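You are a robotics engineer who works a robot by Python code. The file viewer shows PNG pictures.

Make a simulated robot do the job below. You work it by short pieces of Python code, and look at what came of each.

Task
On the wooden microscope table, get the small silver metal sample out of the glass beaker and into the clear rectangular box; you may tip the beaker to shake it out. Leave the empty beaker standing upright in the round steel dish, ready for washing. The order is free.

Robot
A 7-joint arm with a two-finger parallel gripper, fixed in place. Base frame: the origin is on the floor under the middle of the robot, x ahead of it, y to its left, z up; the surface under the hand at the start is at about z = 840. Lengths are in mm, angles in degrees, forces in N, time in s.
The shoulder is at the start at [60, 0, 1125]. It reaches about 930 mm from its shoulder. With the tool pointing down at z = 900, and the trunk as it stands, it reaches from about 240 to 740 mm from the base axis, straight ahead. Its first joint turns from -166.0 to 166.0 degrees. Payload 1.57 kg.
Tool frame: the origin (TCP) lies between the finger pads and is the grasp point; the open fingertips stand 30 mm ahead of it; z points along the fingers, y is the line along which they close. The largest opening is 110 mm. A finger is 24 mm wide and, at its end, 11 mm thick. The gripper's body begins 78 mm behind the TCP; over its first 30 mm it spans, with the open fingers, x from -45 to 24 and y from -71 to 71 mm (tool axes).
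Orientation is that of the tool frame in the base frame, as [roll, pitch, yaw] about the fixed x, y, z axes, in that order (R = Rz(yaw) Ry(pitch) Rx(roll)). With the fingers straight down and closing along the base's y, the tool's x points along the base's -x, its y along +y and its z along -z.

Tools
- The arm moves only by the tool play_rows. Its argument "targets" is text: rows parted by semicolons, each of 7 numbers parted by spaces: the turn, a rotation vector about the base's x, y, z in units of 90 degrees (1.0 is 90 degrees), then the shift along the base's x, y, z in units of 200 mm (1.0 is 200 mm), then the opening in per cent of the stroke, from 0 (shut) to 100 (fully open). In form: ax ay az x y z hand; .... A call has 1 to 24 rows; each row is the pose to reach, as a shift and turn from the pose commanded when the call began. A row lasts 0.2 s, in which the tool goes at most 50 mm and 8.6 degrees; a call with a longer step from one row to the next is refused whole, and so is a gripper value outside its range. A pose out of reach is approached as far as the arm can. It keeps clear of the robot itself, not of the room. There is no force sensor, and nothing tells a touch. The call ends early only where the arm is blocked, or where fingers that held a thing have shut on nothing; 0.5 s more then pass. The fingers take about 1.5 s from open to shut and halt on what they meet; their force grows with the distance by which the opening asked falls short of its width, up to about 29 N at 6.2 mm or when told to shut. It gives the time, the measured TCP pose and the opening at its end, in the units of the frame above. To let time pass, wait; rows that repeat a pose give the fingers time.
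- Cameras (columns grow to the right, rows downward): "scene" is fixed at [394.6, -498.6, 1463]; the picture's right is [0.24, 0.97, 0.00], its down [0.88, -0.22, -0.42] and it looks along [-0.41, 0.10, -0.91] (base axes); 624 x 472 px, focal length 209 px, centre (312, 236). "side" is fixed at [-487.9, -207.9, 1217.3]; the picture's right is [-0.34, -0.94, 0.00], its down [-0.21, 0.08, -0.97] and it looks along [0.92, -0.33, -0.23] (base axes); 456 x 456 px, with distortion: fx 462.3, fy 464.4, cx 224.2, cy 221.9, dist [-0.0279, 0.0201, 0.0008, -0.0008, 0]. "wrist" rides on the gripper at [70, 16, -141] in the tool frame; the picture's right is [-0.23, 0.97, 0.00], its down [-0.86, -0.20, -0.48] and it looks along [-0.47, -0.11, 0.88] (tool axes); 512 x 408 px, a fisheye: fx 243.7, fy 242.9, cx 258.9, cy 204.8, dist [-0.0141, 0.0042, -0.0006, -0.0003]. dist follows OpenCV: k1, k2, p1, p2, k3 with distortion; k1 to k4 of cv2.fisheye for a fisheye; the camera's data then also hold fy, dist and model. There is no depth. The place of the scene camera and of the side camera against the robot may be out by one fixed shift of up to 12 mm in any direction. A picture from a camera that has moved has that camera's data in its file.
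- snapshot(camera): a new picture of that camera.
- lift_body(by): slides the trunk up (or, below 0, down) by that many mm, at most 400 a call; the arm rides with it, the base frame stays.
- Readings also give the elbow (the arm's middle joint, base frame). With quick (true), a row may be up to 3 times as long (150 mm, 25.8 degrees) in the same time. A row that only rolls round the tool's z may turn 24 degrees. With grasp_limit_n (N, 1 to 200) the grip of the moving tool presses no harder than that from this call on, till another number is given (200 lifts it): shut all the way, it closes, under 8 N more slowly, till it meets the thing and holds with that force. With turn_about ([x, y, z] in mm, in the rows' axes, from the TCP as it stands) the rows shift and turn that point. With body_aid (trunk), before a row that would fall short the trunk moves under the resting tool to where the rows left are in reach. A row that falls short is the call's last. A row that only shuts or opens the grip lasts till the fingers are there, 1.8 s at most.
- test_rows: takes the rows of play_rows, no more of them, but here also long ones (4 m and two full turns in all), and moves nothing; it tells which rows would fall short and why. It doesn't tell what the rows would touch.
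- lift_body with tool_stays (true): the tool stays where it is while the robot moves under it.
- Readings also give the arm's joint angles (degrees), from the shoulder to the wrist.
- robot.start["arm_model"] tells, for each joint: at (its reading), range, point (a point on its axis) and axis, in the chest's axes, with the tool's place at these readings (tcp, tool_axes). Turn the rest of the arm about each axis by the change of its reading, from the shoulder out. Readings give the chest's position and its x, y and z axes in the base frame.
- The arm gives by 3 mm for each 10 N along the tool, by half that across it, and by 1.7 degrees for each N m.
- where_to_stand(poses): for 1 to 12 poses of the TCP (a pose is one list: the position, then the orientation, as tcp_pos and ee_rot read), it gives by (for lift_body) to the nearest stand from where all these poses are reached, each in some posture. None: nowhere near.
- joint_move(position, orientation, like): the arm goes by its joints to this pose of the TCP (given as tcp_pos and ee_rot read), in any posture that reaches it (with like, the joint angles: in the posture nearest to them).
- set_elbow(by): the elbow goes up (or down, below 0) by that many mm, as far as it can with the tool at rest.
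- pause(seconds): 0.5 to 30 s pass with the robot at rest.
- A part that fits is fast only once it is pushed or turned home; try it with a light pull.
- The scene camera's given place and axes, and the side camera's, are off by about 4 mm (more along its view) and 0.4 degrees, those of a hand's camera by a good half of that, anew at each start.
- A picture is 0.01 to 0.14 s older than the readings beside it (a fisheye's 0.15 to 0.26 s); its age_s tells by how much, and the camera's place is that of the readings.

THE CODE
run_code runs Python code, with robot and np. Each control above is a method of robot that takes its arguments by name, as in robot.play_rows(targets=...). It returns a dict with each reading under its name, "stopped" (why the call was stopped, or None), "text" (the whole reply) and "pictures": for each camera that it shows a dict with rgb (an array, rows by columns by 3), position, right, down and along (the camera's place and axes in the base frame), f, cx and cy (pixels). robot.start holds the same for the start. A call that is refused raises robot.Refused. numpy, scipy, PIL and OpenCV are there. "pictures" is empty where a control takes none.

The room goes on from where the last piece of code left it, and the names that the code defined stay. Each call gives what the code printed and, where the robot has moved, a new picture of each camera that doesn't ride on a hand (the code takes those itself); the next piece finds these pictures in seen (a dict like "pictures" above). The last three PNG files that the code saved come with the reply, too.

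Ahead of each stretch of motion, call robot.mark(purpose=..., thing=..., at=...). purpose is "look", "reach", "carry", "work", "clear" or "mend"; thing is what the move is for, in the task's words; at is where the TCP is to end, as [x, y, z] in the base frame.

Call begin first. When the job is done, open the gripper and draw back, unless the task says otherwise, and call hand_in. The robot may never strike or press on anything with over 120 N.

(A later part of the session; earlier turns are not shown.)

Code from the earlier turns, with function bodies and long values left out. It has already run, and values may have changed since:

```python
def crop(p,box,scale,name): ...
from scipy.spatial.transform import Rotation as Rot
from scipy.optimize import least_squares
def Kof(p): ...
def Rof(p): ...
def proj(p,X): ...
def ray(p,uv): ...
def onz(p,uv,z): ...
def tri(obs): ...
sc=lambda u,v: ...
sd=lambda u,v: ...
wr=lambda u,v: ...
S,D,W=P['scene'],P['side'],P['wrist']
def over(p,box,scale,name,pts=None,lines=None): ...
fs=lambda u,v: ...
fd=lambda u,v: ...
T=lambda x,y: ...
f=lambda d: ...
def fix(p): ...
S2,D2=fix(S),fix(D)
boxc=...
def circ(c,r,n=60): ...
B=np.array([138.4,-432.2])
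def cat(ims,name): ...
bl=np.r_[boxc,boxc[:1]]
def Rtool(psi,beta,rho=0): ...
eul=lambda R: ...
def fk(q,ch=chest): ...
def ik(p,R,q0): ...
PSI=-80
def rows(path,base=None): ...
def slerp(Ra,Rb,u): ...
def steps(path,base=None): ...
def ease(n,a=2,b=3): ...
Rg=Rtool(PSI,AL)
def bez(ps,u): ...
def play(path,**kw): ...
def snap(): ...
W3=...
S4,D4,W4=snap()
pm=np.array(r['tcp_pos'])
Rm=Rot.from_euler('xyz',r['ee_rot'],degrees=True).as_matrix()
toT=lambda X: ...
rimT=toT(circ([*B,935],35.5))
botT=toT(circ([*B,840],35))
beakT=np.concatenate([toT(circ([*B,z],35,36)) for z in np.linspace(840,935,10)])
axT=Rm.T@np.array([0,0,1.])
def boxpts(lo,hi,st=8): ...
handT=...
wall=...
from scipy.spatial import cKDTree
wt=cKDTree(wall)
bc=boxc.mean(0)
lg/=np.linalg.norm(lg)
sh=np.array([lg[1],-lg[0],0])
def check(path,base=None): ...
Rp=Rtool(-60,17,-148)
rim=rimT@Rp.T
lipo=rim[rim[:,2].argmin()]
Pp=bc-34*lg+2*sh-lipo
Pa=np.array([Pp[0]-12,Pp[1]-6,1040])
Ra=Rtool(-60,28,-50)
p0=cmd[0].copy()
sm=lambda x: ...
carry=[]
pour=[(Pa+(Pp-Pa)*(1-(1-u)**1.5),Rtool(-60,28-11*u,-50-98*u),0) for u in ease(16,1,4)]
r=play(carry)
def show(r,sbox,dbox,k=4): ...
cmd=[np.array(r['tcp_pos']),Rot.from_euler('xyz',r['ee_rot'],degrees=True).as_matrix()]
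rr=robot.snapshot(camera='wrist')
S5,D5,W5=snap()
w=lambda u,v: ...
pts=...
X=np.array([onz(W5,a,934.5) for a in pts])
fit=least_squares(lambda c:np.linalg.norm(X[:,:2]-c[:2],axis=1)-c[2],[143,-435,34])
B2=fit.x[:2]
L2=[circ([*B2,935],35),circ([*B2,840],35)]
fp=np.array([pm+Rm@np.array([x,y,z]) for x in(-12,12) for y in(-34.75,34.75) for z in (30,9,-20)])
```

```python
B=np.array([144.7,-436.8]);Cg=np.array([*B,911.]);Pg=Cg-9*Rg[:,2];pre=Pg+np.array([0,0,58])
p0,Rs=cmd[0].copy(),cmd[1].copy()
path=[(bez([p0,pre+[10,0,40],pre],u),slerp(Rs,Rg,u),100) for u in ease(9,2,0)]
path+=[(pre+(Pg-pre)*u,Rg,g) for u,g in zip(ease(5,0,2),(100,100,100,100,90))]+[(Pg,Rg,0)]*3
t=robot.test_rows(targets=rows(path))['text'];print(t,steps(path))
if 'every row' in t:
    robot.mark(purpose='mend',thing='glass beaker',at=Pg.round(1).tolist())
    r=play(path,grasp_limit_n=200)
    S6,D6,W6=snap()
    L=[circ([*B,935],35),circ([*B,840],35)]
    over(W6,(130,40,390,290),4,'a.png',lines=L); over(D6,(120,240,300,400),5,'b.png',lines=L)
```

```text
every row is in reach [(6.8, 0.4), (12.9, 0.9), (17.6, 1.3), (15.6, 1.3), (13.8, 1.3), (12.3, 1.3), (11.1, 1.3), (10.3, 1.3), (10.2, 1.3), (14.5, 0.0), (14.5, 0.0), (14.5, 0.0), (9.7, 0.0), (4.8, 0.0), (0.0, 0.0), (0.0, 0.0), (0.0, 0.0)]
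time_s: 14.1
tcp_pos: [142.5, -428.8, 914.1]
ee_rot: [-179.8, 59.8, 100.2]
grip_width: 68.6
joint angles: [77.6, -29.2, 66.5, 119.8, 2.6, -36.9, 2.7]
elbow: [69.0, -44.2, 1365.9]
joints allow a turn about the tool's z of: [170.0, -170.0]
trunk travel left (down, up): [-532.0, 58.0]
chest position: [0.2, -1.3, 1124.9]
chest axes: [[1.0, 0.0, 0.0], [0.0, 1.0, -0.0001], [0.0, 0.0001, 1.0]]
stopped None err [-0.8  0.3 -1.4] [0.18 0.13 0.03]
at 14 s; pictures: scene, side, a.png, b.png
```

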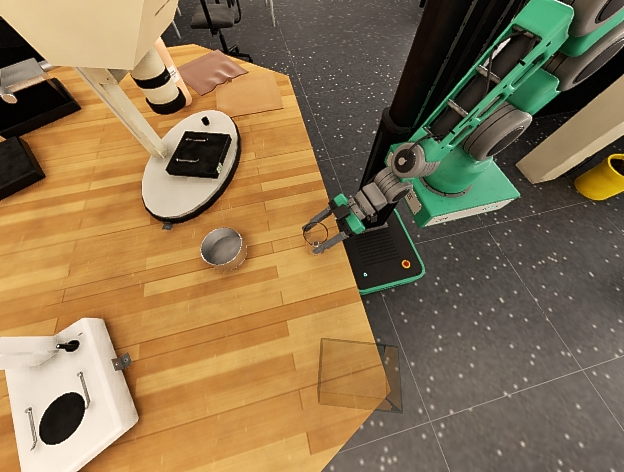

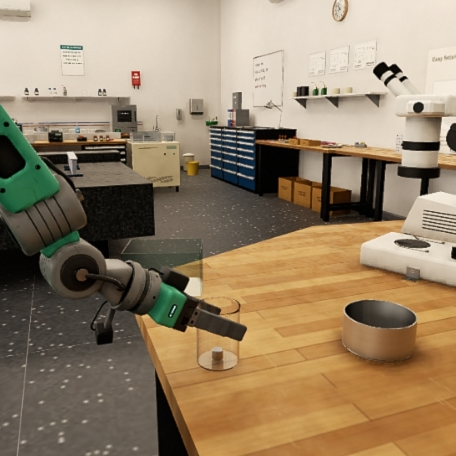

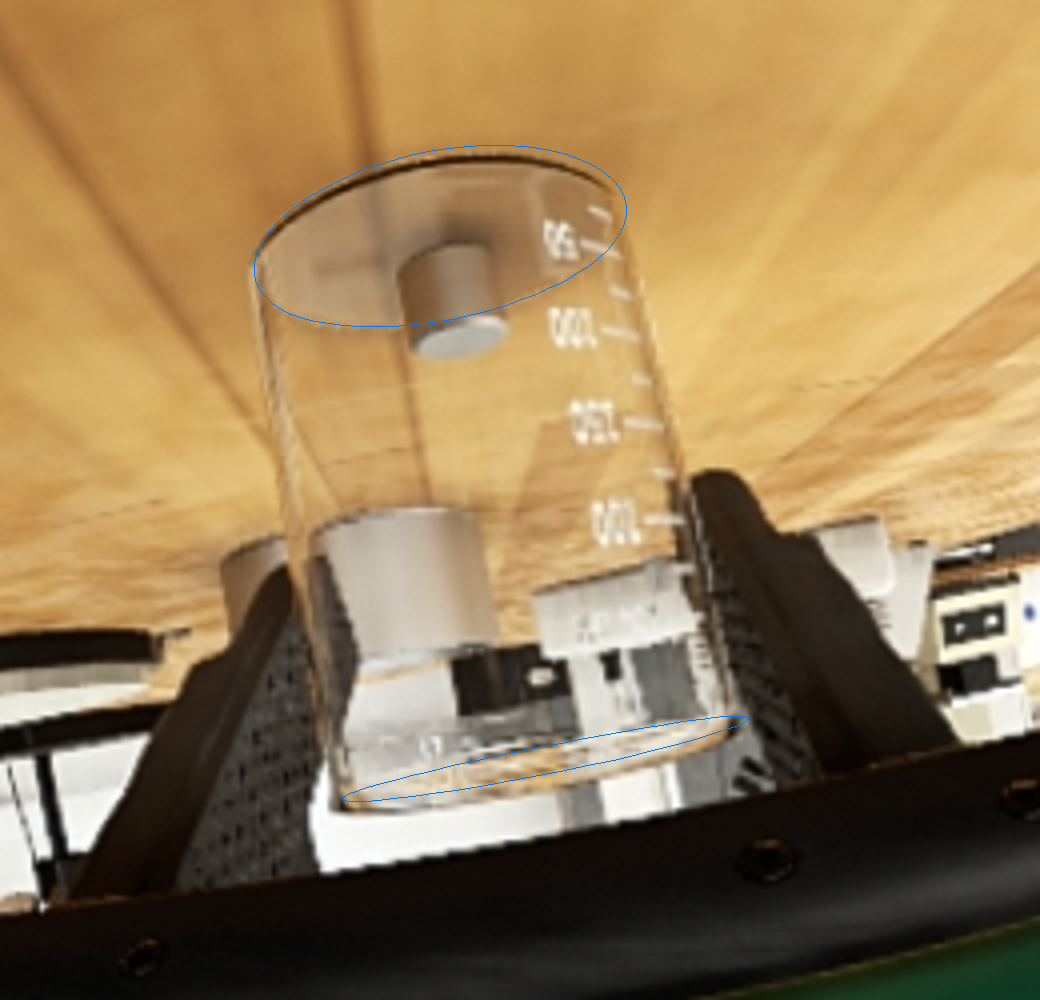

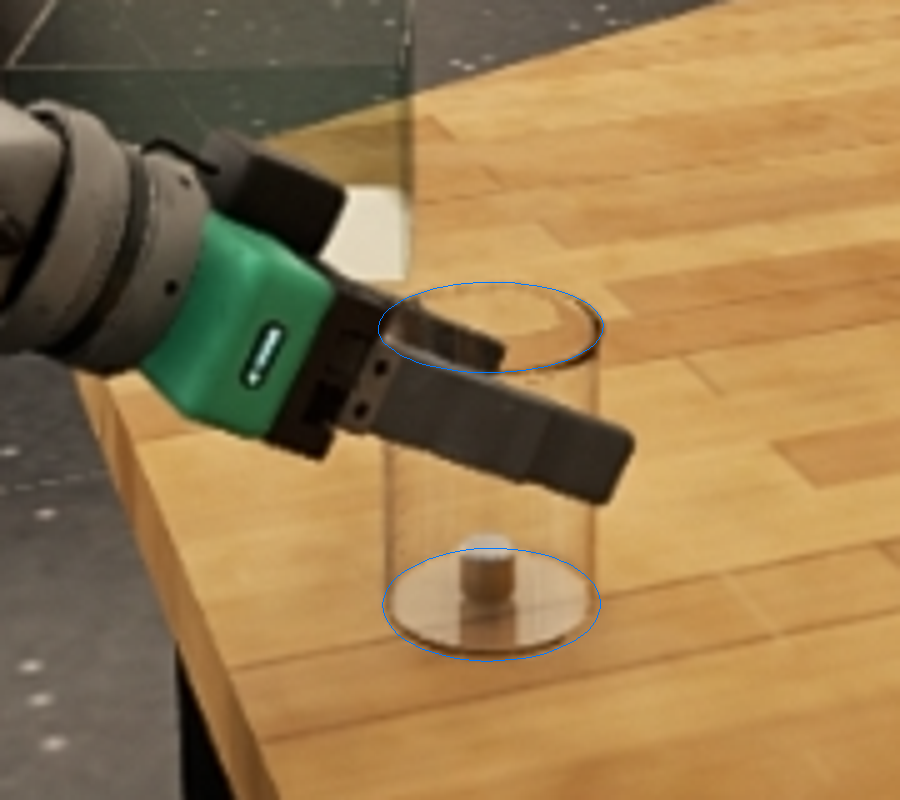

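```python
pm=np.array(r['tcp_pos']);Rm=Rot.from_euler('xyz',r['ee_rot'],degrees=True).as_matrix();Pgrasp=pm.copy()
Bh=np.array([144.0,-436.4])
rimT=toT(circ([*Bh,935.5],35));botT=toT(circ([*Bh,840.5],34.5));beakT=np.concatenate([toT(circ([*Bh,z],35,36)) for z in np.linspace(840,936,10)])
axT=Rm.T@np.array([0,0,1.]);baseT=toT([*Bh,840.5])[0]
robot.mark(purpose='carry',thing='glass beaker with the metal sample, to the clear box',at=Pa.round(1).tolist())
r=play([(Pg+[0,0,z],Rg,0) for z in(3,9,15,20)])
S7,D7,W7=snap()
p=np.array(r['tcp_pos']);R=Rot.from_euler('xyz',r['ee_rot'],degrees=True).as_matrix();L=[rimT@R.T+p,botT@R.T+p]
over(W7,(130,40,390,290),4,'a.png',lines=L); over(D7,(120,240,300,400),5,'b.png',lines=L)
```

```text
time_s: 15.2
tcp_pos: [141.9, -429.6, 932.9]
ee_rot: [-179.9, 59.7, 100.2]
grip_width: 68.6
joint angles: [77.5, -32.1, 63.1, 122.7, 2.6, -33.4, 2.6]
elbow: [67.9, -30.7, 1371.1]
joints allow a turn about the tool's z of: [170.0, -170.0]
trunk travel left (down, up): [-532.0, 58.0]
chest position: [0.1, -1.4, 1124.9]
chest axes: [[1.0, 0.0, 0.0001], [0.0, 1.0, 0.0], [-0.0001, 0.0, 1.0]]
stopped None err [-1.4 -0.5 -2.6] [0.29 0.1  0.11]
at 15 s; pictures: scene, side, a.png, b.png
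```

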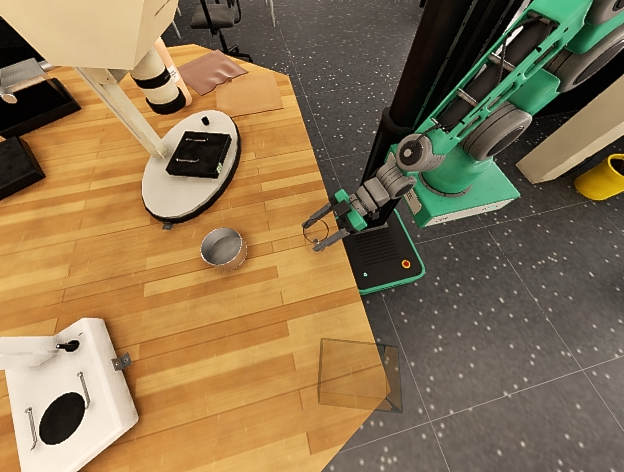

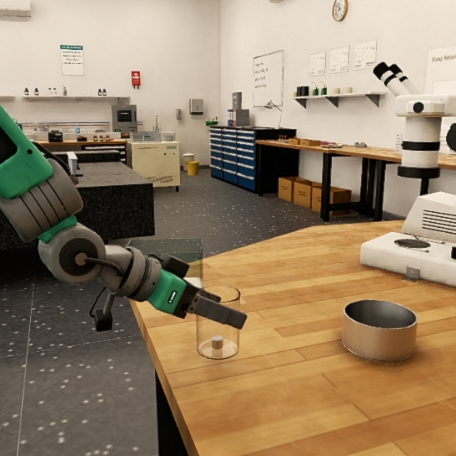

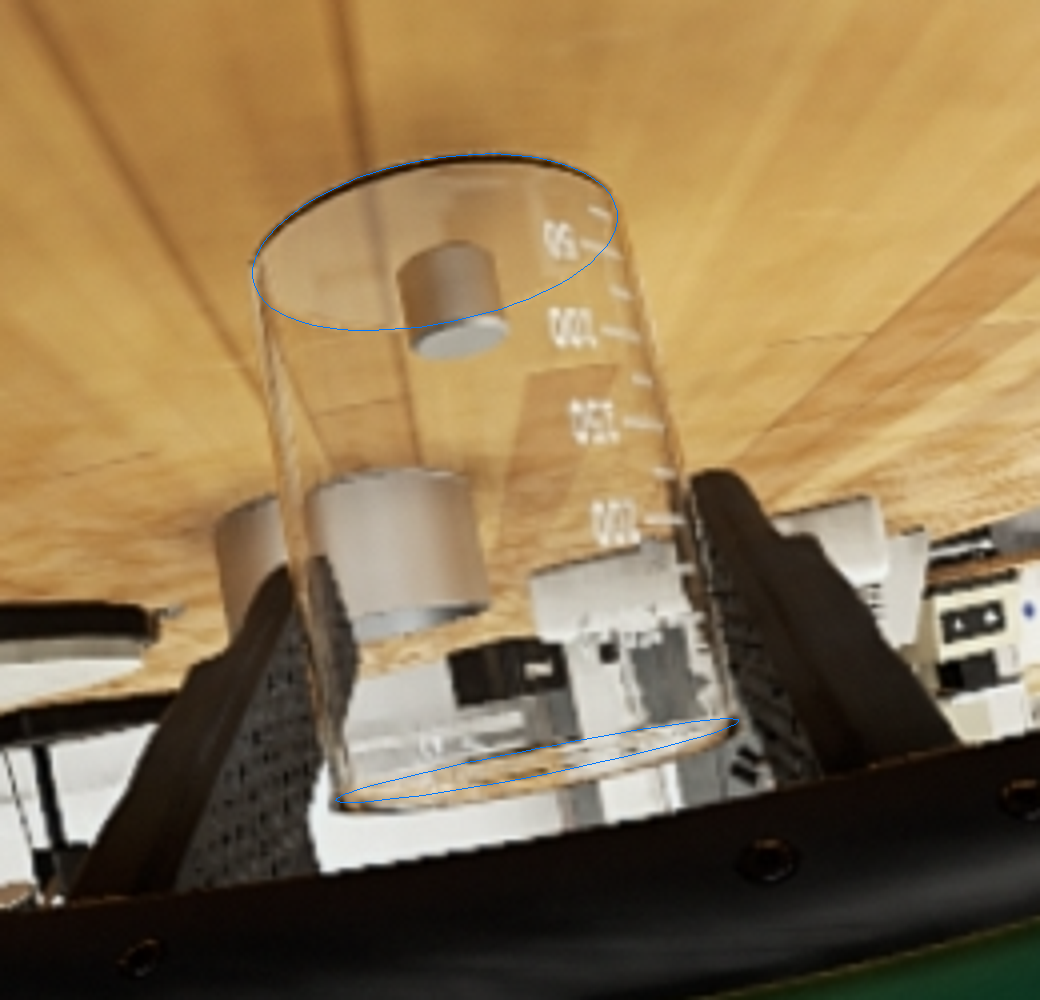

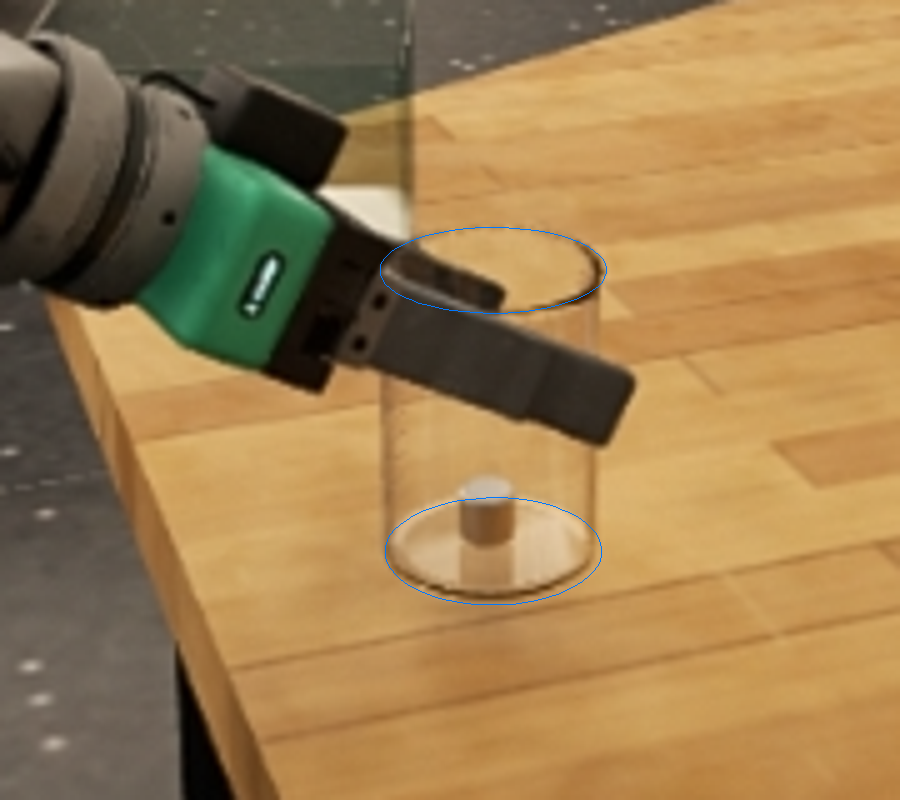

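```python
cmd[0]=cmd[0]+np.array([-1,0,-2.2])
rim=rimT@Rp.T;lipo=rim[rim[:,2].argmin()]
Pp=bc-34*lg+2*sh-lipo;Pp[2]=946-lipo[2]
Pa=np.array([Pp[0]-12,Pp[1]-6,1040]);p0=cmd[0].copy()
carry=[(bez([p0,p0+[15,-12,90],Pa+[-150,-10,15],Pa],u),Rtool(PSI+20*sm(u),30-2*u,-50*np.clip((u-.42)/.58,0,1)**1.1),0) for u in ease(16,2,2)]
cl=min(wt.query(np.r_[beakT,handT]@R.T+p)[0].min() for p,R,g in carry)
t=robot.test_rows(targets=rows(carry))['text'];print(cl,t)
if cl>15 and 'every row' in t:
    robot.mark(purpose='carry',thing='glass beaker with the metal sample, to the clear box',at=Pa.round(1).tolist())
    r=play(carry)
    S8,D8,W8=show(r,(270,290,450,440),(60,130,290,320))
```

```text
24.42402670403382 every row is in reach
time_s: 18.8
tcp_pos: [466.0, -462.0, 1040.3]
ee_rot: [-125.1, 34.7, -171.3]
grip_width: 68.6
joint angles: [39.6, -8.1, 48.9, 91.4, 18.0, -12.0, -36.2]
elbow: [143.7, -69.5, 1371.0]
joints allow a turn about the tool's z of: [210.0, -130.0]
trunk travel left (down, up): [-532.0, 58.0]
chest position: [0.4, -1.5, 1124.9]
chest axes: [[1.0, 0.0, -0.0002], [0.0, 1.0, 0.0001], [0.0002, -0.0001, 1.0]]
stopped None err [0.2 0.6 0.3] [ 0.29 -0.08  0.39]
at 19 s; pictures: scene, side, a.png, b.png, c.png
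```

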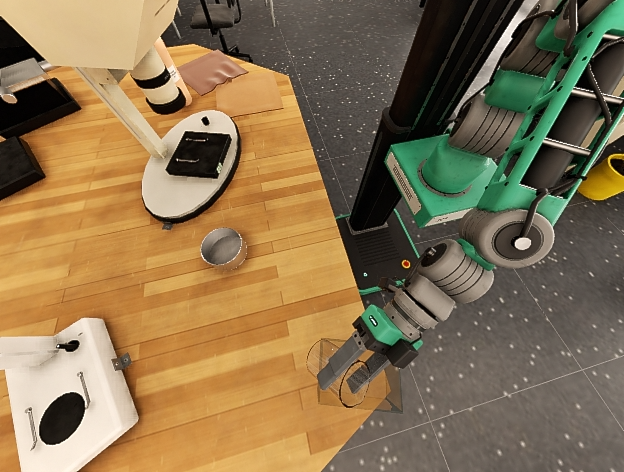

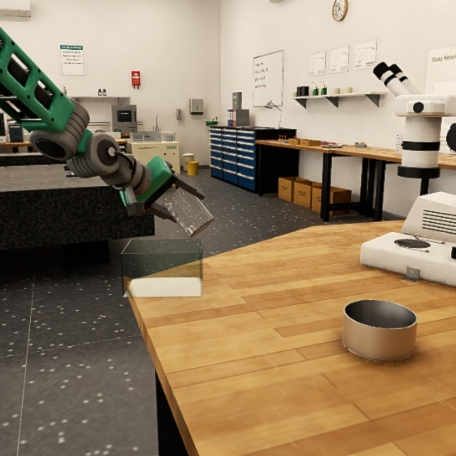

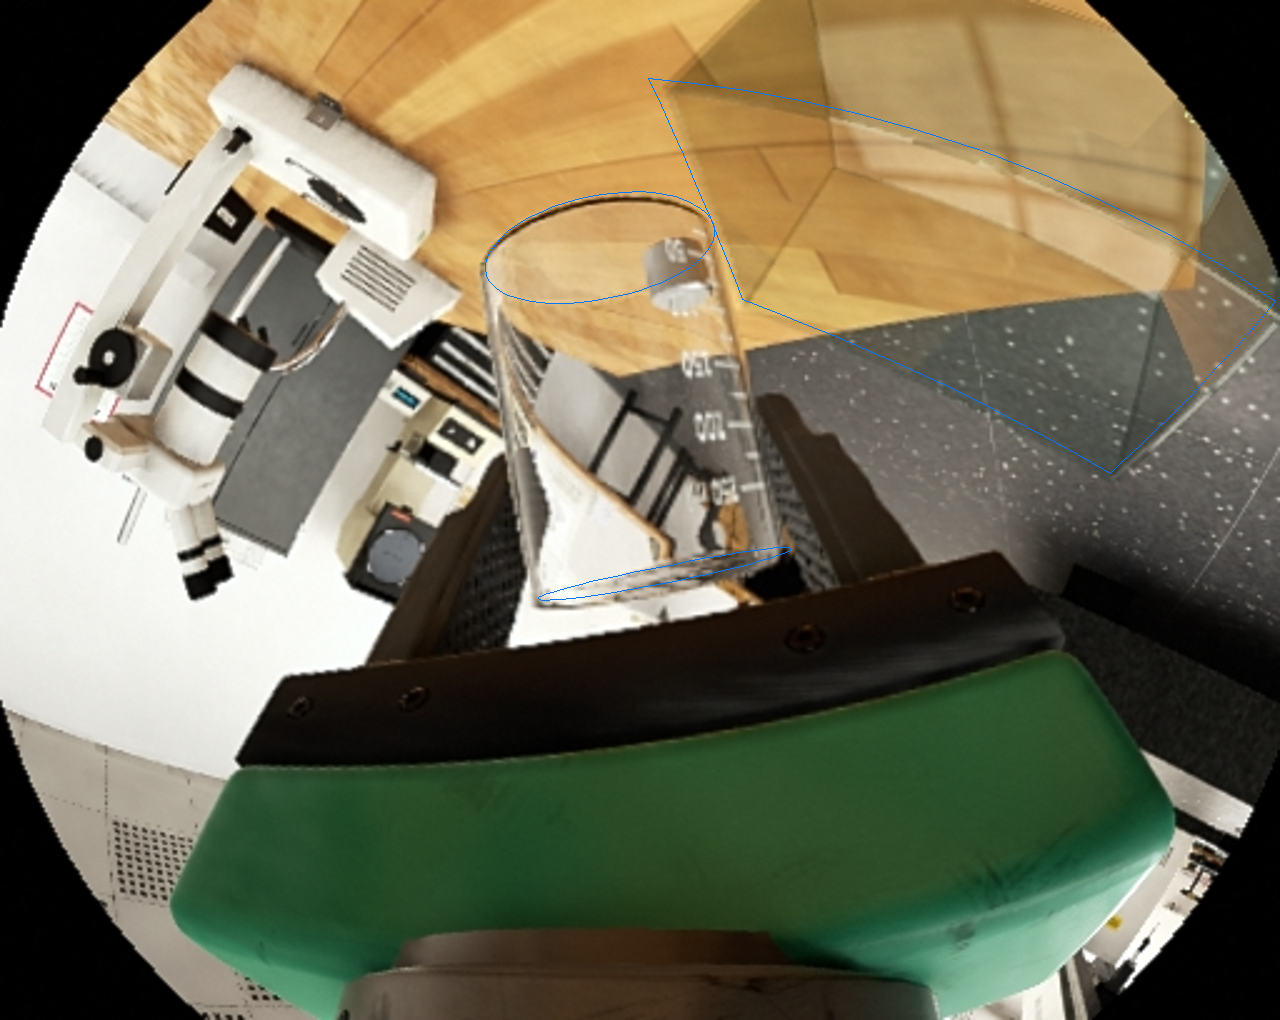

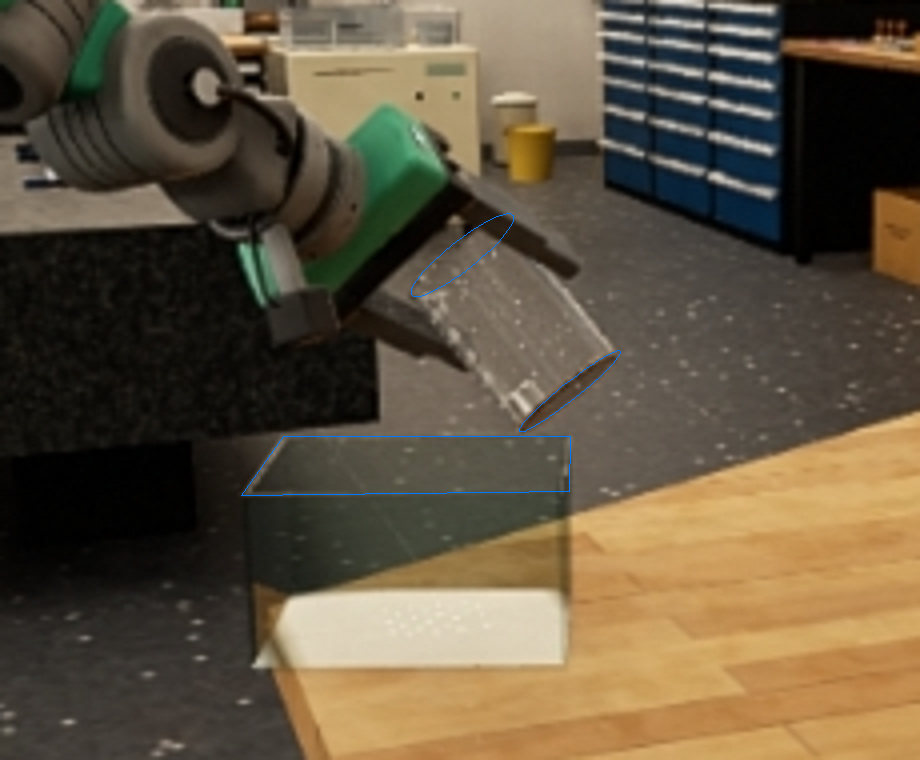

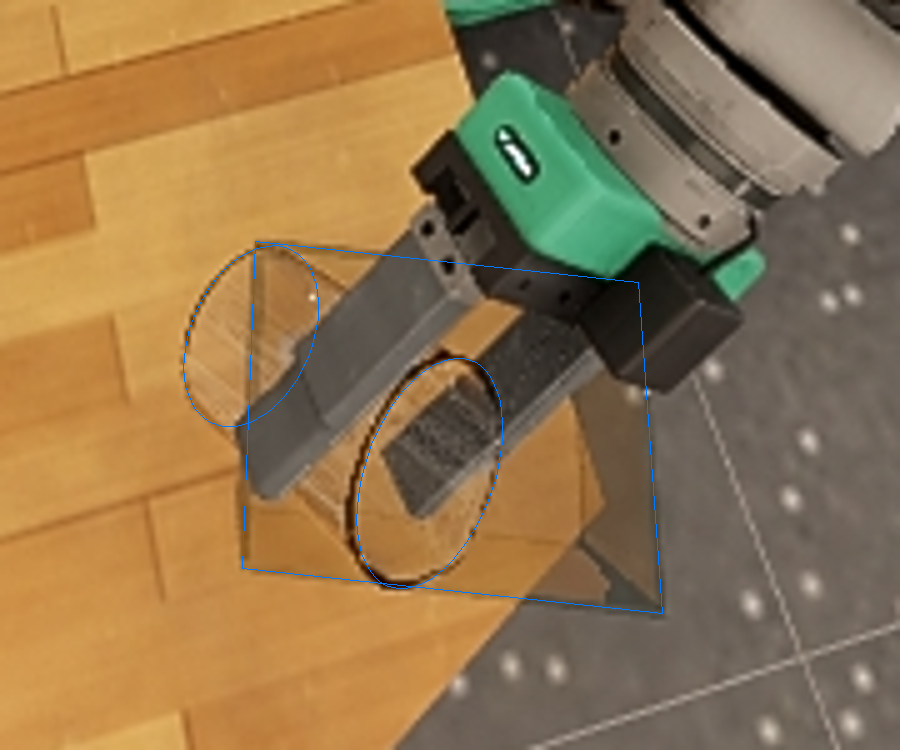

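```python
pour=[(Pa+(Pp+[2,2,0]-Pa)*(1-(1-u)**1.4),Rtool(-60,28-11*u,-50-98*u),0) for u in ease(18,1,7)]
check(pour)
cl=min(wt.query(np.r_[beakT,handT]@R.T+p)[0].min() for p,R,g in pour)
t=robot.test_rows(targets=rows(pour))['text'];print(cl,t)
if cl>14 and 'every row' in t:
    robot.mark(purpose='work',thing='tip the metal sample from the beaker into the clear box',at=pour[-1][0].round(1).tolist())
    r=play(pour)
    S9,D9,W9=show(r,(270,290,450,440),(60,130,290,320))
```

```text
[ 467. -462. 1038.] (2.5, 3.5) tilt 46 hd 47 lip [  -5.   10. 1026.] clear beaker 26 hand 68 low 960
[ 468. -461. 1033.] (4.9, 7.0) tilt 53 hd 49 lip [  -4.    9. 1017.] clear beaker 23 hand 63 low 959
[ 469. -461. 1028.] (4.7, 7.0) tilt 59 hd 51 lip [  -5.   10. 1008.] clear beaker 21 hand 57 low 958
[ 470. -460. 1024.] (4.6, 7.0) tilt 65 hd 53 lip [  -5.    8. 1000.] clear beaker 21 hand 51 low 959
[ 472. -459. 1020.] (4.4, 7.0) tilt 71 hd 55 lip [ -5.   6. 991.] clear beaker 23 hand 46 low 960
[ 473. -459. 1016.] (4.2, 7.0) tilt 77 hd 58 lip [ -7.   7. 984.] clear beaker 27 hand 42 low 962
[ 474. -458. 1012.] (4.0, 7.0) tilt 83 hd 60 lip [ -9.   5. 977.] clear beaker 29 hand 35 low 965
[ 475. -457. 1009.] (3.8, 7.0) tilt 89 hd 62 lip [-11.   2. 971.] clear beaker 31 hand 27 low 969
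[ 476. -457. 1005.] (3.6, 7.0) tilt 95 hd 65 lip [-14.   3. 965.] clear beaker 33 hand 22 low 965
[ 477. -456. 1002.] (3.3, 7.0) tilt 101 hd 68 lip [-17.   4. 960.] clear beaker 34 hand 22 low 959
[ 478. -456.  999.] (3.1, 7.0) tilt 106 hd 71 lip [-20.   1. 955.] clear beaker 35 hand 23 low 955
[ 478. -455.  997.] (2.4, 6.2) tilt 111 hd 74 lip [-23.   3. 952.] clear beaker 35 hand 23 low 952
[ 479. -455.  995.] (1.8, 5.3) tilt 115 hd 78 lip [-26.   1. 949.] clear beaker 36 hand 23 low 949
[ 479. -455.  994.] (1.3, 4.4) tilt 118 hd 80 lip [-27.   3. 948.] clear beaker 36 hand 23 low 948
[ 480. -455.  993.] (0.9, 3.5) tilt 120 hd 83 lip [-29.   2. 947.] clear beaker 36 hand 22 low 947
[ 480. -455.  992.] (0.5, 2.6) tilt 122 hd 85 lip [-30.   4. 946.] clear beaker 37 hand 21 low 946
[ 480. -455.  992.] (0.2, 1.8) tilt 123 hd 86 lip [-31.   4. 946.] clear beaker 37 hand 21 low 946
[ 480. -455.  992.] (0.1, 0.9) tilt 124 hd 87 lip [-31.   3. 946.] clear beaker 37 hand 21 low 946
20.878084368185995 every row is in reach
time_s: 23.0
tcp_pos: [480.2, -453.8, 992.2]
ee_rot: [-120.0, -54.3, -125.2]
grip_width: 68.6
joint angles: [34.0, 3.3, 52.1, 90.0, 30.2, -32.5, -122.4]
elbow: [194.4, -87.1, 1339.5]
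joints allow a turn about the tool's z of: [300.0, -50.0]
trunk travel left (down, up): [-532.0, 58.0]
chest position: [0.1, -1.5, 1124.9]
chest axes: [[1.0, 0.0, 0.0001], [0.0, 1.0, 0.0001], [-0.0001, -0.0001, 1.0]]
stopped None err [0.4 0.8 0. ] [-0.08  0.07 -0.29]
at 23 s; pictures: scene, side, a.png, b.png, c.png
```

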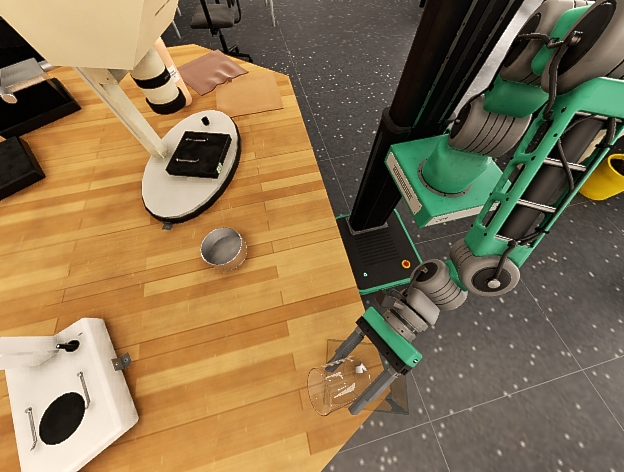

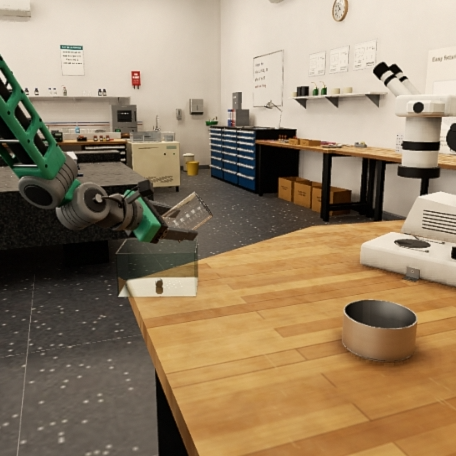

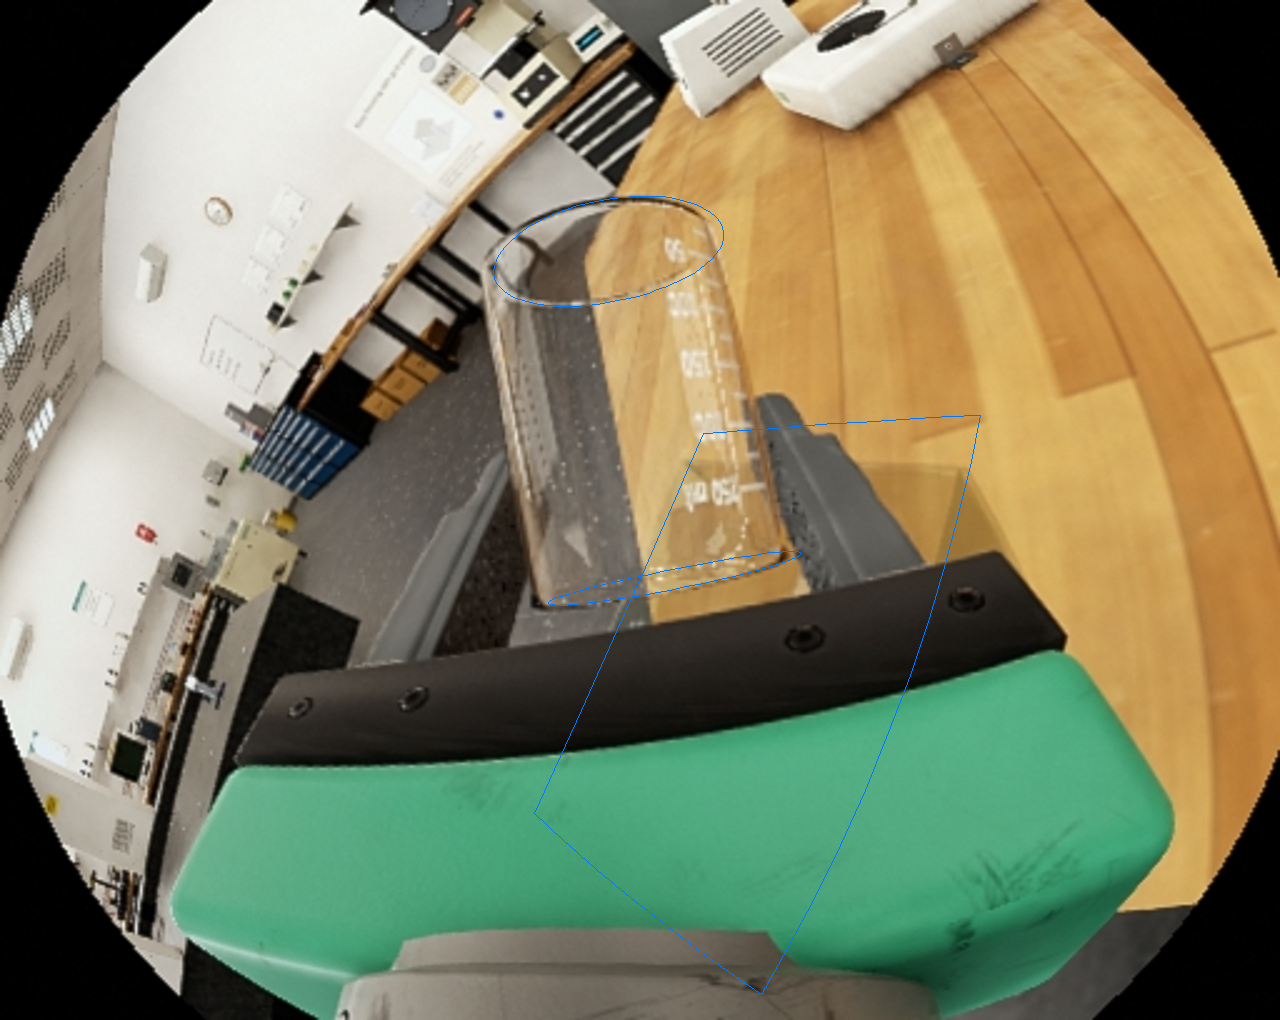

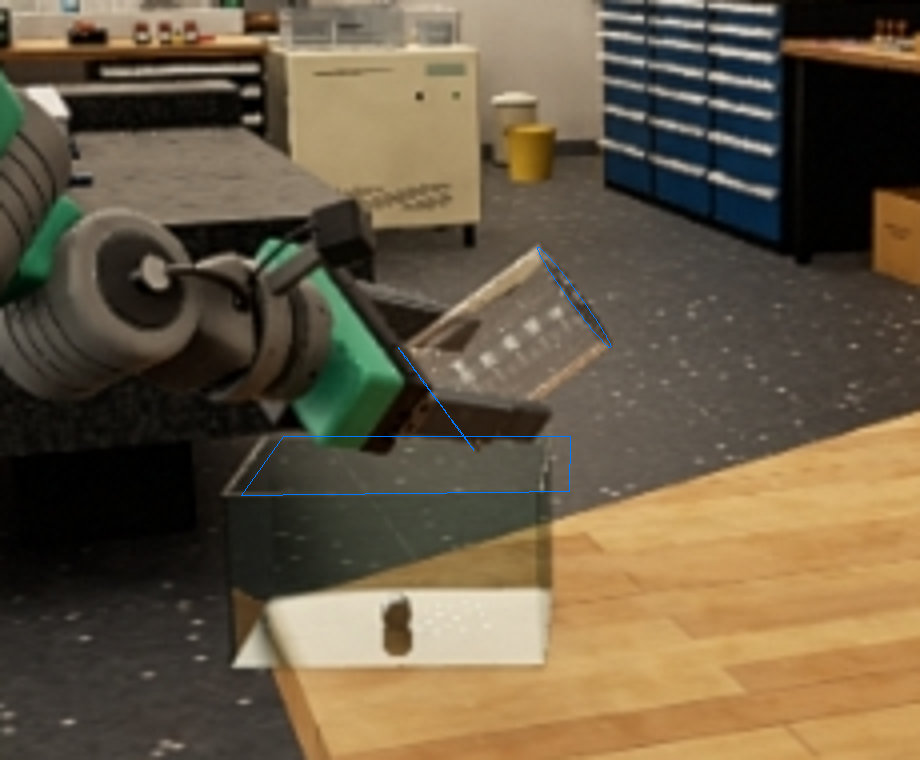

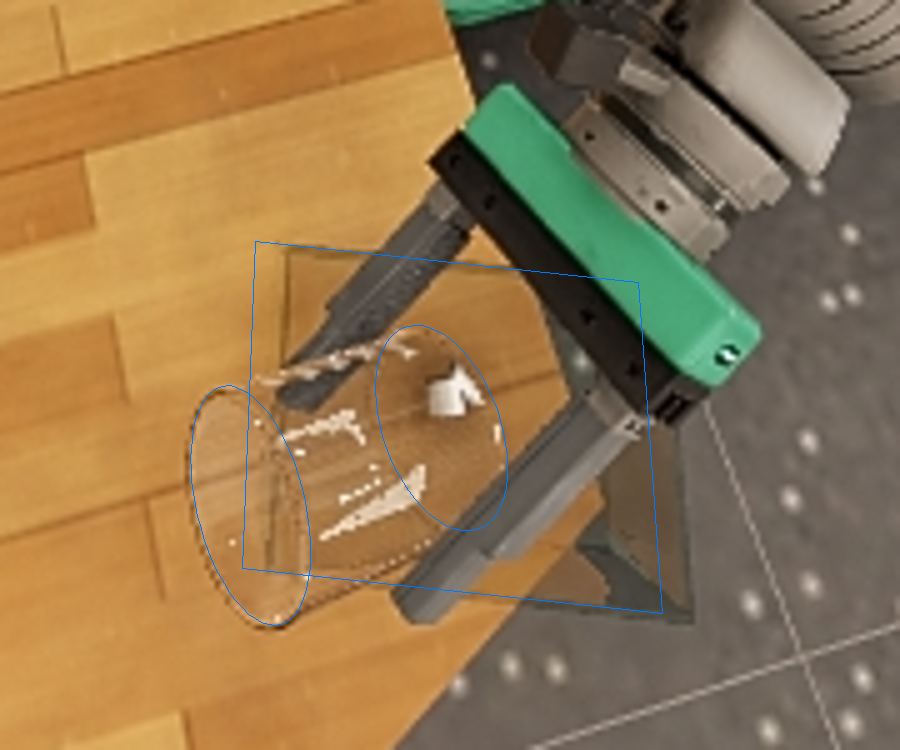

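```python
S9,D9,W9=snap()
c_=lambda u,v:(270+u/5-.5,290+v/5-.5); d_=lambda u,v:(60+u/4-.5,130+v/4-.5)
n0=tri([(S9,c_(285,249)),(D9,d_(552,491))]);n2=tri([(S9,c_(694,622)),(D9,d_(266,436))]);print(n0,n2,n0[0]-boxc[0],n2[0]-boxc[2])
print('sample',tri([(S9,c_(448,398)),(D9,d_(397,612))]))
dv=((n0[0]-boxc[0])+(n2[0]-boxc[2]))/2;dv[2]=0
wt=cKDTree(wall+dv)
# dish rim points
ob=[(S2,(190+u/9-.5,220+v/9-.5)) for u,v in[(95,270),(125,165),(200,97),(310,66),(410,95),(463,200),(430,305),(340,382),(200,398),(120,345)]]
ob+=[(D2,(335+(u-630)/7-.5,290+v/7-.5)) for u,v in[(695,140),(760,82),(880,66),(1030,88),(1150,138),(1204,205),(1130,260),(1000,266),(870,245),(750,198)]]
ob+=[(W,(135+(u-1260)/7-.5,120+v/7-.5)) for u,v in[(1301,280),(1340,165),(1480,108),(1630,180),(1688,320),(1375,445),(1320,370)]]
def fr(c):
    return np.array([np.linalg.norm(onz(p,uv,c[2])[:2]-c[:2])-c[3] for p,uv in ob])
ft=least_squares(fr,[98,-710,898,59]);print(ft.x,np.abs(ft.fun).max())
Dc=ft.x[:2];Ld=[circ(ft.x[:3],ft.x[3]),circ([*Dc,840],ft.x[3]+1)]
cat([over(W5,(95,100,180,170),9,None,lines=Ld),over(W3,(175,125,260,195),9,None,lines=Ld)],'a.png')
Li=[circ(ft.x[:3],ft.x[3]),circ([*Dc,843],ft.x[3]-1)]
cat([over(W,(135,120,210,200),9,None,lines=Li),over(S2,(190,220,260,280),12,None,lines=Li)],'b.png')
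cat([over(S9,(305,325,415,425),7,None),over(D9,(110,225,215,310),8,None)],'c.png')
```

```text
(array([ 411.4, -481.6,  939.2]), [2.1, 2.1]) (array([ 581.1, -357.4,  937.5]), [0.8, 0.8]) [ 5.7 10.1  0. ] [ 5.1 10.2  0.3]
sample (array([ 499.9, -414.9,  849.1]), [1.7, 1.7])
[  97.50600717 -711.03841954  899.34733205   58.79585792] 4.399834260953135
at 23 s; pictures: a.png, b.png, c.png
```

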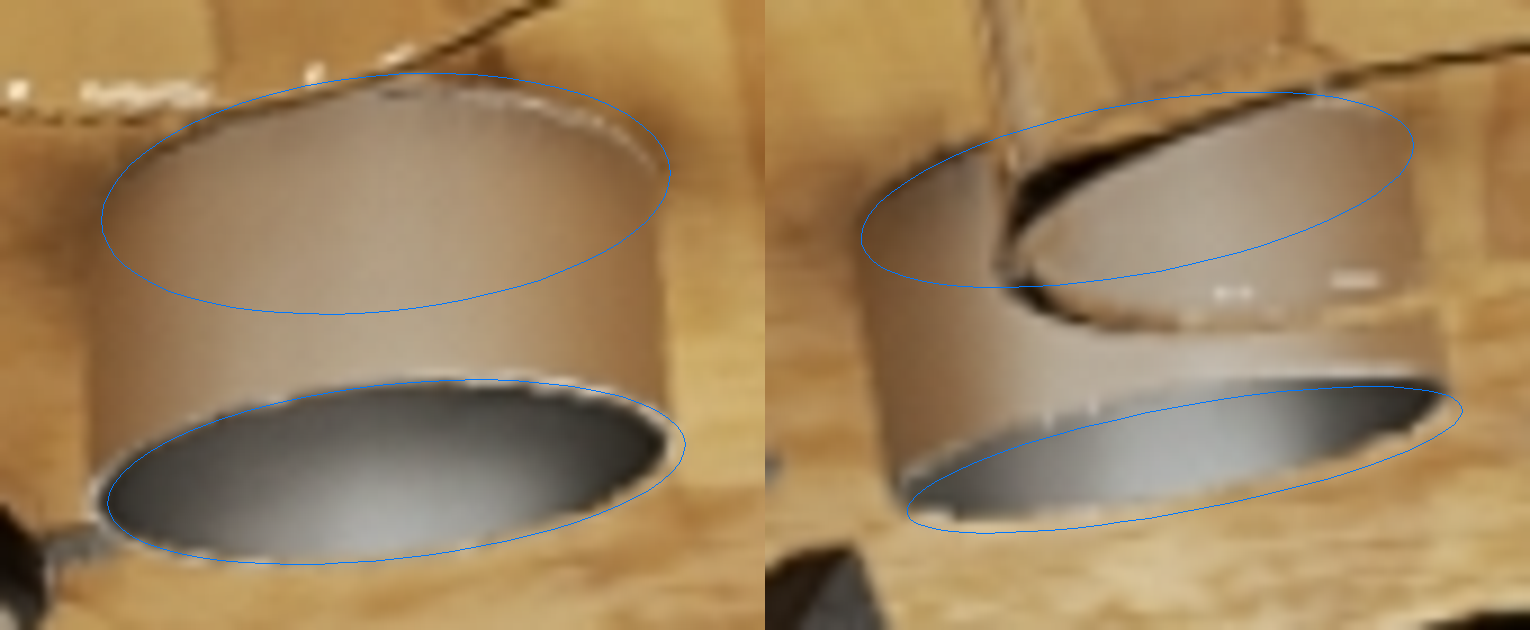

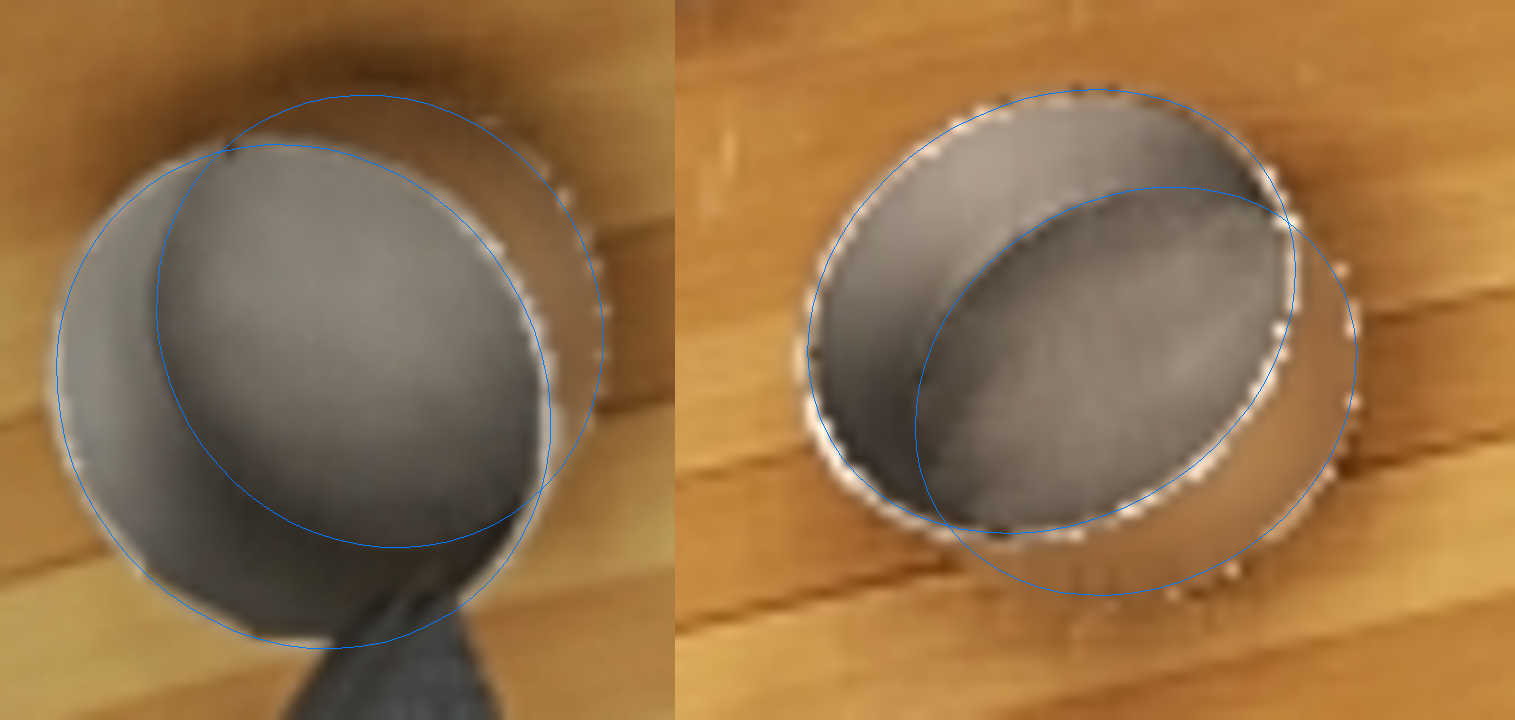

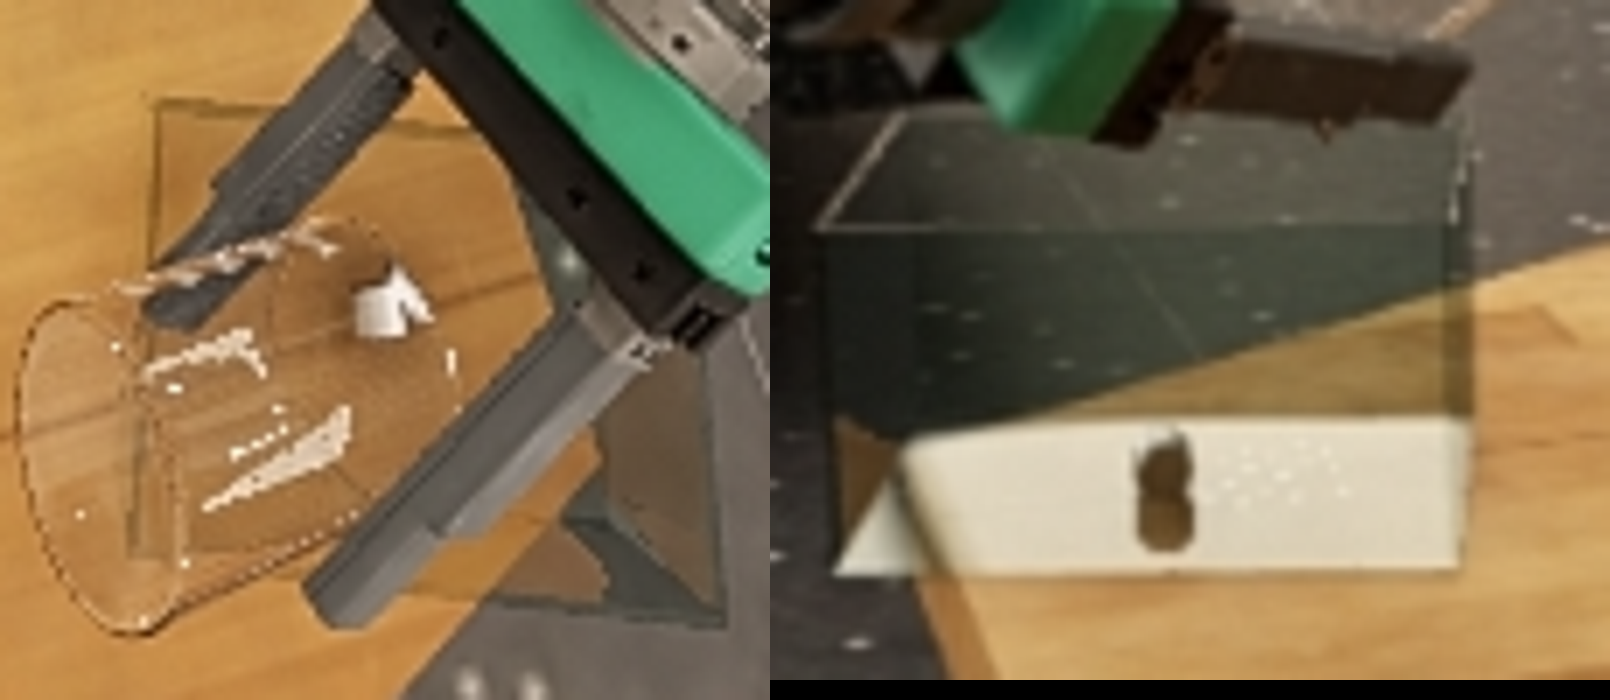

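```python
Dc=np.array([96.5,-711.0]);Rd=Rtool(-87,30)
Pd=np.array([*Dc,843.])-Rd@baseT; Ph=Pd+[0,0,72]
p0=cmd[0].copy()
back=[]
for u in ease(23,2,2):
    v=min(1,u/0.97)
    back.append((bez([p0,p0+[-20,-20,70],Ph+[30,20,75],Ph],u),Rtool(-60-27*sm(v),17+13*v,-148*(1-v)),0))
check(back)
cl=min(wt.query(np.r_[beakT,handT]@R.T+p)[0].min() for p,R,g in back)
t=robot.test_rows(targets=rows(back))['text'];print(cl,t,Pd)
if cl>14 and 'every row' in t and max(x[1] for x in steps(back))<8.55:
    robot.mark(purpose='carry',thing='empty glass beaker, to the round steel dish',at=Pd.round(1).tolist())
    r=play(back)
    S10,D10,W10=snap()
    p=np.array(r['tcp_pos']);R=Rot.from_euler('xyz',r['ee_rot'],degrees=True).as_matrix();L=[rimT@R.T+p,botT@R.T+p,circ([*Dc,899.3],59)]
    over(W10,(0,0,512,408),2.5,'a.png',lines=L); over(D10,(250,190,456,380),5,'b.png',lines=L); over(S10,(170,180,420,430),4,'c.png',lines=L)
```

```text
[ 479. -456.  995.] (3.7, 2.4) tilt 122 hd 85 lip [-31.   4. 949.] clear beaker 32 hand 14 low 949
[ 475. -459. 1002.] (7.9, 4.9) tilt 119 hd 81 lip [-33.  -1. 956.] clear beaker 36 hand 16 low 956
[ 466. -465. 1010.] (13.9, 7.5) tilt 114 hd 76 lip [-39.  -7. 965.] clear beaker 39 hand 20 low 965
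[ 454. -474. 1018.] (16.8, 7.6) tilt 109 hd 71 lip [-47. -16. 974.] clear beaker 43 hand 25 low 973
[ 438. -484. 1025.] (19.7, 7.7) tilt 103 hd 66 lip [-58. -23. 982.] clear beaker 47 hand 31 low 982
[ 420. -496. 1030.] (22.3, 7.9) tilt 97 hd 62 lip [-71. -36. 989.] clear beaker 51 hand 40 low 989
[ 400. -509. 1035.] (24.7, 8.0) tilt 91 hd 57 lip [-87. -50. 996.] clear beaker 59 hand 51 low 996
[ 378. -523. 1039.] (26.7, 8.1) tilt 85 hd 53 lip [-105.  -62. 1003.] clear beaker 71 hand 66 low 995
[ 354. -539. 1042.] (28.2, 8.2) tilt 79 hd 49 lip [-126.  -75. 1009.] clear beaker 88 hand 84 low 991
[ 330. -554. 1044.] (29.4, 8.2) tilt 73 hd 45 lip [-146.  -91. 1014.] clear beaker 109 hand 104 low 986
[ 304. -571. 1045.] (30.1, 8.3) tilt 66 hd 41 lip [-170. -105. 1019.] clear beaker 132 hand 115 low 981
[ 279. -587. 1045.] (30.4, 8.3) tilt 60 hd 37 lip [-192. -123. 1024.] clear beaker 158 hand 130 low 976
[ 253. -603. 1044.] (30.2, 8.3) tilt 54 hd 33 lip [-217. -138. 1027.] clear beaker 184 hand 148 low 970
[ 228. -619. 1041.] (29.6, 8.3) tilt 47 hd 30 lip [-242. -153. 1030.] clear beaker 210 hand 169 low 965
[ 204. -634. 1038.] (28.6, 8.2) tilt 41 hd 26 lip [-264. -170. 1031.] clear beaker 237 hand 191 low 959
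[ 182. -649. 1034.] (27.2, 8.1) tilt 34 hd 23 lip [-287. -184. 1032.] clear beaker 262 hand 215 low 953
[ 161. -662. 1029.] (25.3, 8.0) tilt 28 hd 20 lip [-310. -198. 1032.] clear beaker 286 hand 237 low 947
[ 142. -674. 1023.] (23.1, 7.9) tilt 21 hd 17 lip [-328. -213. 1030.] clear beaker 307 hand 252 low 941
[ 125. -684. 1016.] (20.6, 7.8) tilt 15 hd 15 lip [-346. -225. 1028.] clear beaker 327 hand 263 low 935
[ 112. -693. 1008.] (17.8, 7.6) tilt 9 hd 13 lip [-362. -235. 1024.] clear beaker 341 hand 271 low 930
[ 102. -699.  999.] (15.0, 7.5) tilt 2 hd 15 lip [-371. -245. 1019.] clear beaker 349 hand 278 low 923
[  97. -702.  992.] (8.7, 2.7) tilt 0 hd 120 lip [-372. -306. 1013.] clear beaker 352 hand 281 low 918
[  96. -703.  989.] (4.0, 0.0) tilt 0 hd 120 lip [-374. -307. 1010.] clear beaker 354 hand 282 low 914
13.838468224648357 every row is in reach [  95.79856076 -703.02402621  916.57215387]
at 23 s; pictures: scene, side
```

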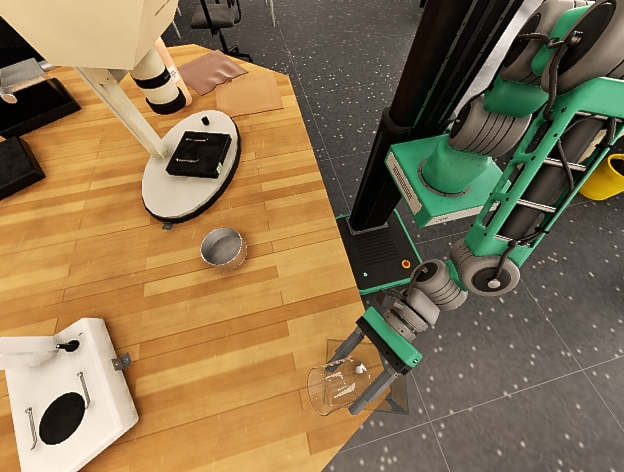

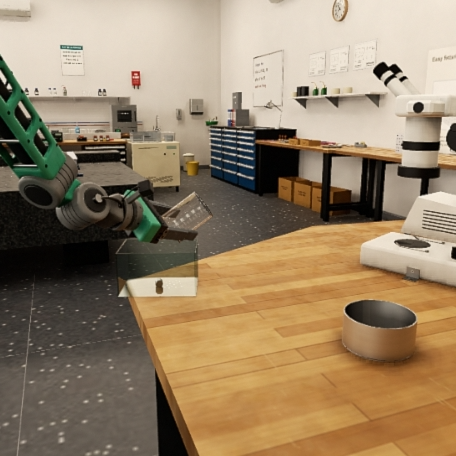

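```python
robot.mark(purpose='carry',thing='empty glass beaker, to the round steel dish',at=Pd.round(1).tolist())
r=play(back)
S10,D10,W10=snap()
p=np.array(r['tcp_pos']);R=Rot.from_euler('xyz',r['ee_rot'],degrees=True).as_matrix();L=[rimT@R.T+p,botT@R.T+p,circ([*Dc,899.3],59)]
over(W10,(0,0,512,408),2.5,'a.png',lines=L+[circ([*Dc,843],57.5)]); over(D10,(250,190,456,380),5,'b.png',lines=L); over(S10,(170,180,420,430),4,'c.png',lines=L)
```

```text
time_s: 28.1
tcp_pos: [96.0, -701.6, 989.1]
ee_rot: [-179.7, 60.1, 93.3]
grip_width: 68.6
joint angles: [87.1, 13.9, 44.3, 73.1, 0.1, -11.3, -0.2]
elbow: [73.1, -189.2, 1327.3]
joints allow a turn about the tool's z of: [170.0, -170.0]
trunk travel left (down, up): [-532.0, 58.0]
chest position: [0.1, -1.5, 1124.9]
chest axes: [[1.0, 0.0, 0.0001], [0.0, 1.0, 0.0001], [-0.0001, -0.0001, 1.0]]
stopped None err [0.2 1.4 0.5] [-0.11  0.14  0.04]
at 28 s; pictures: scene, side, a.png, b.png, c.png
```

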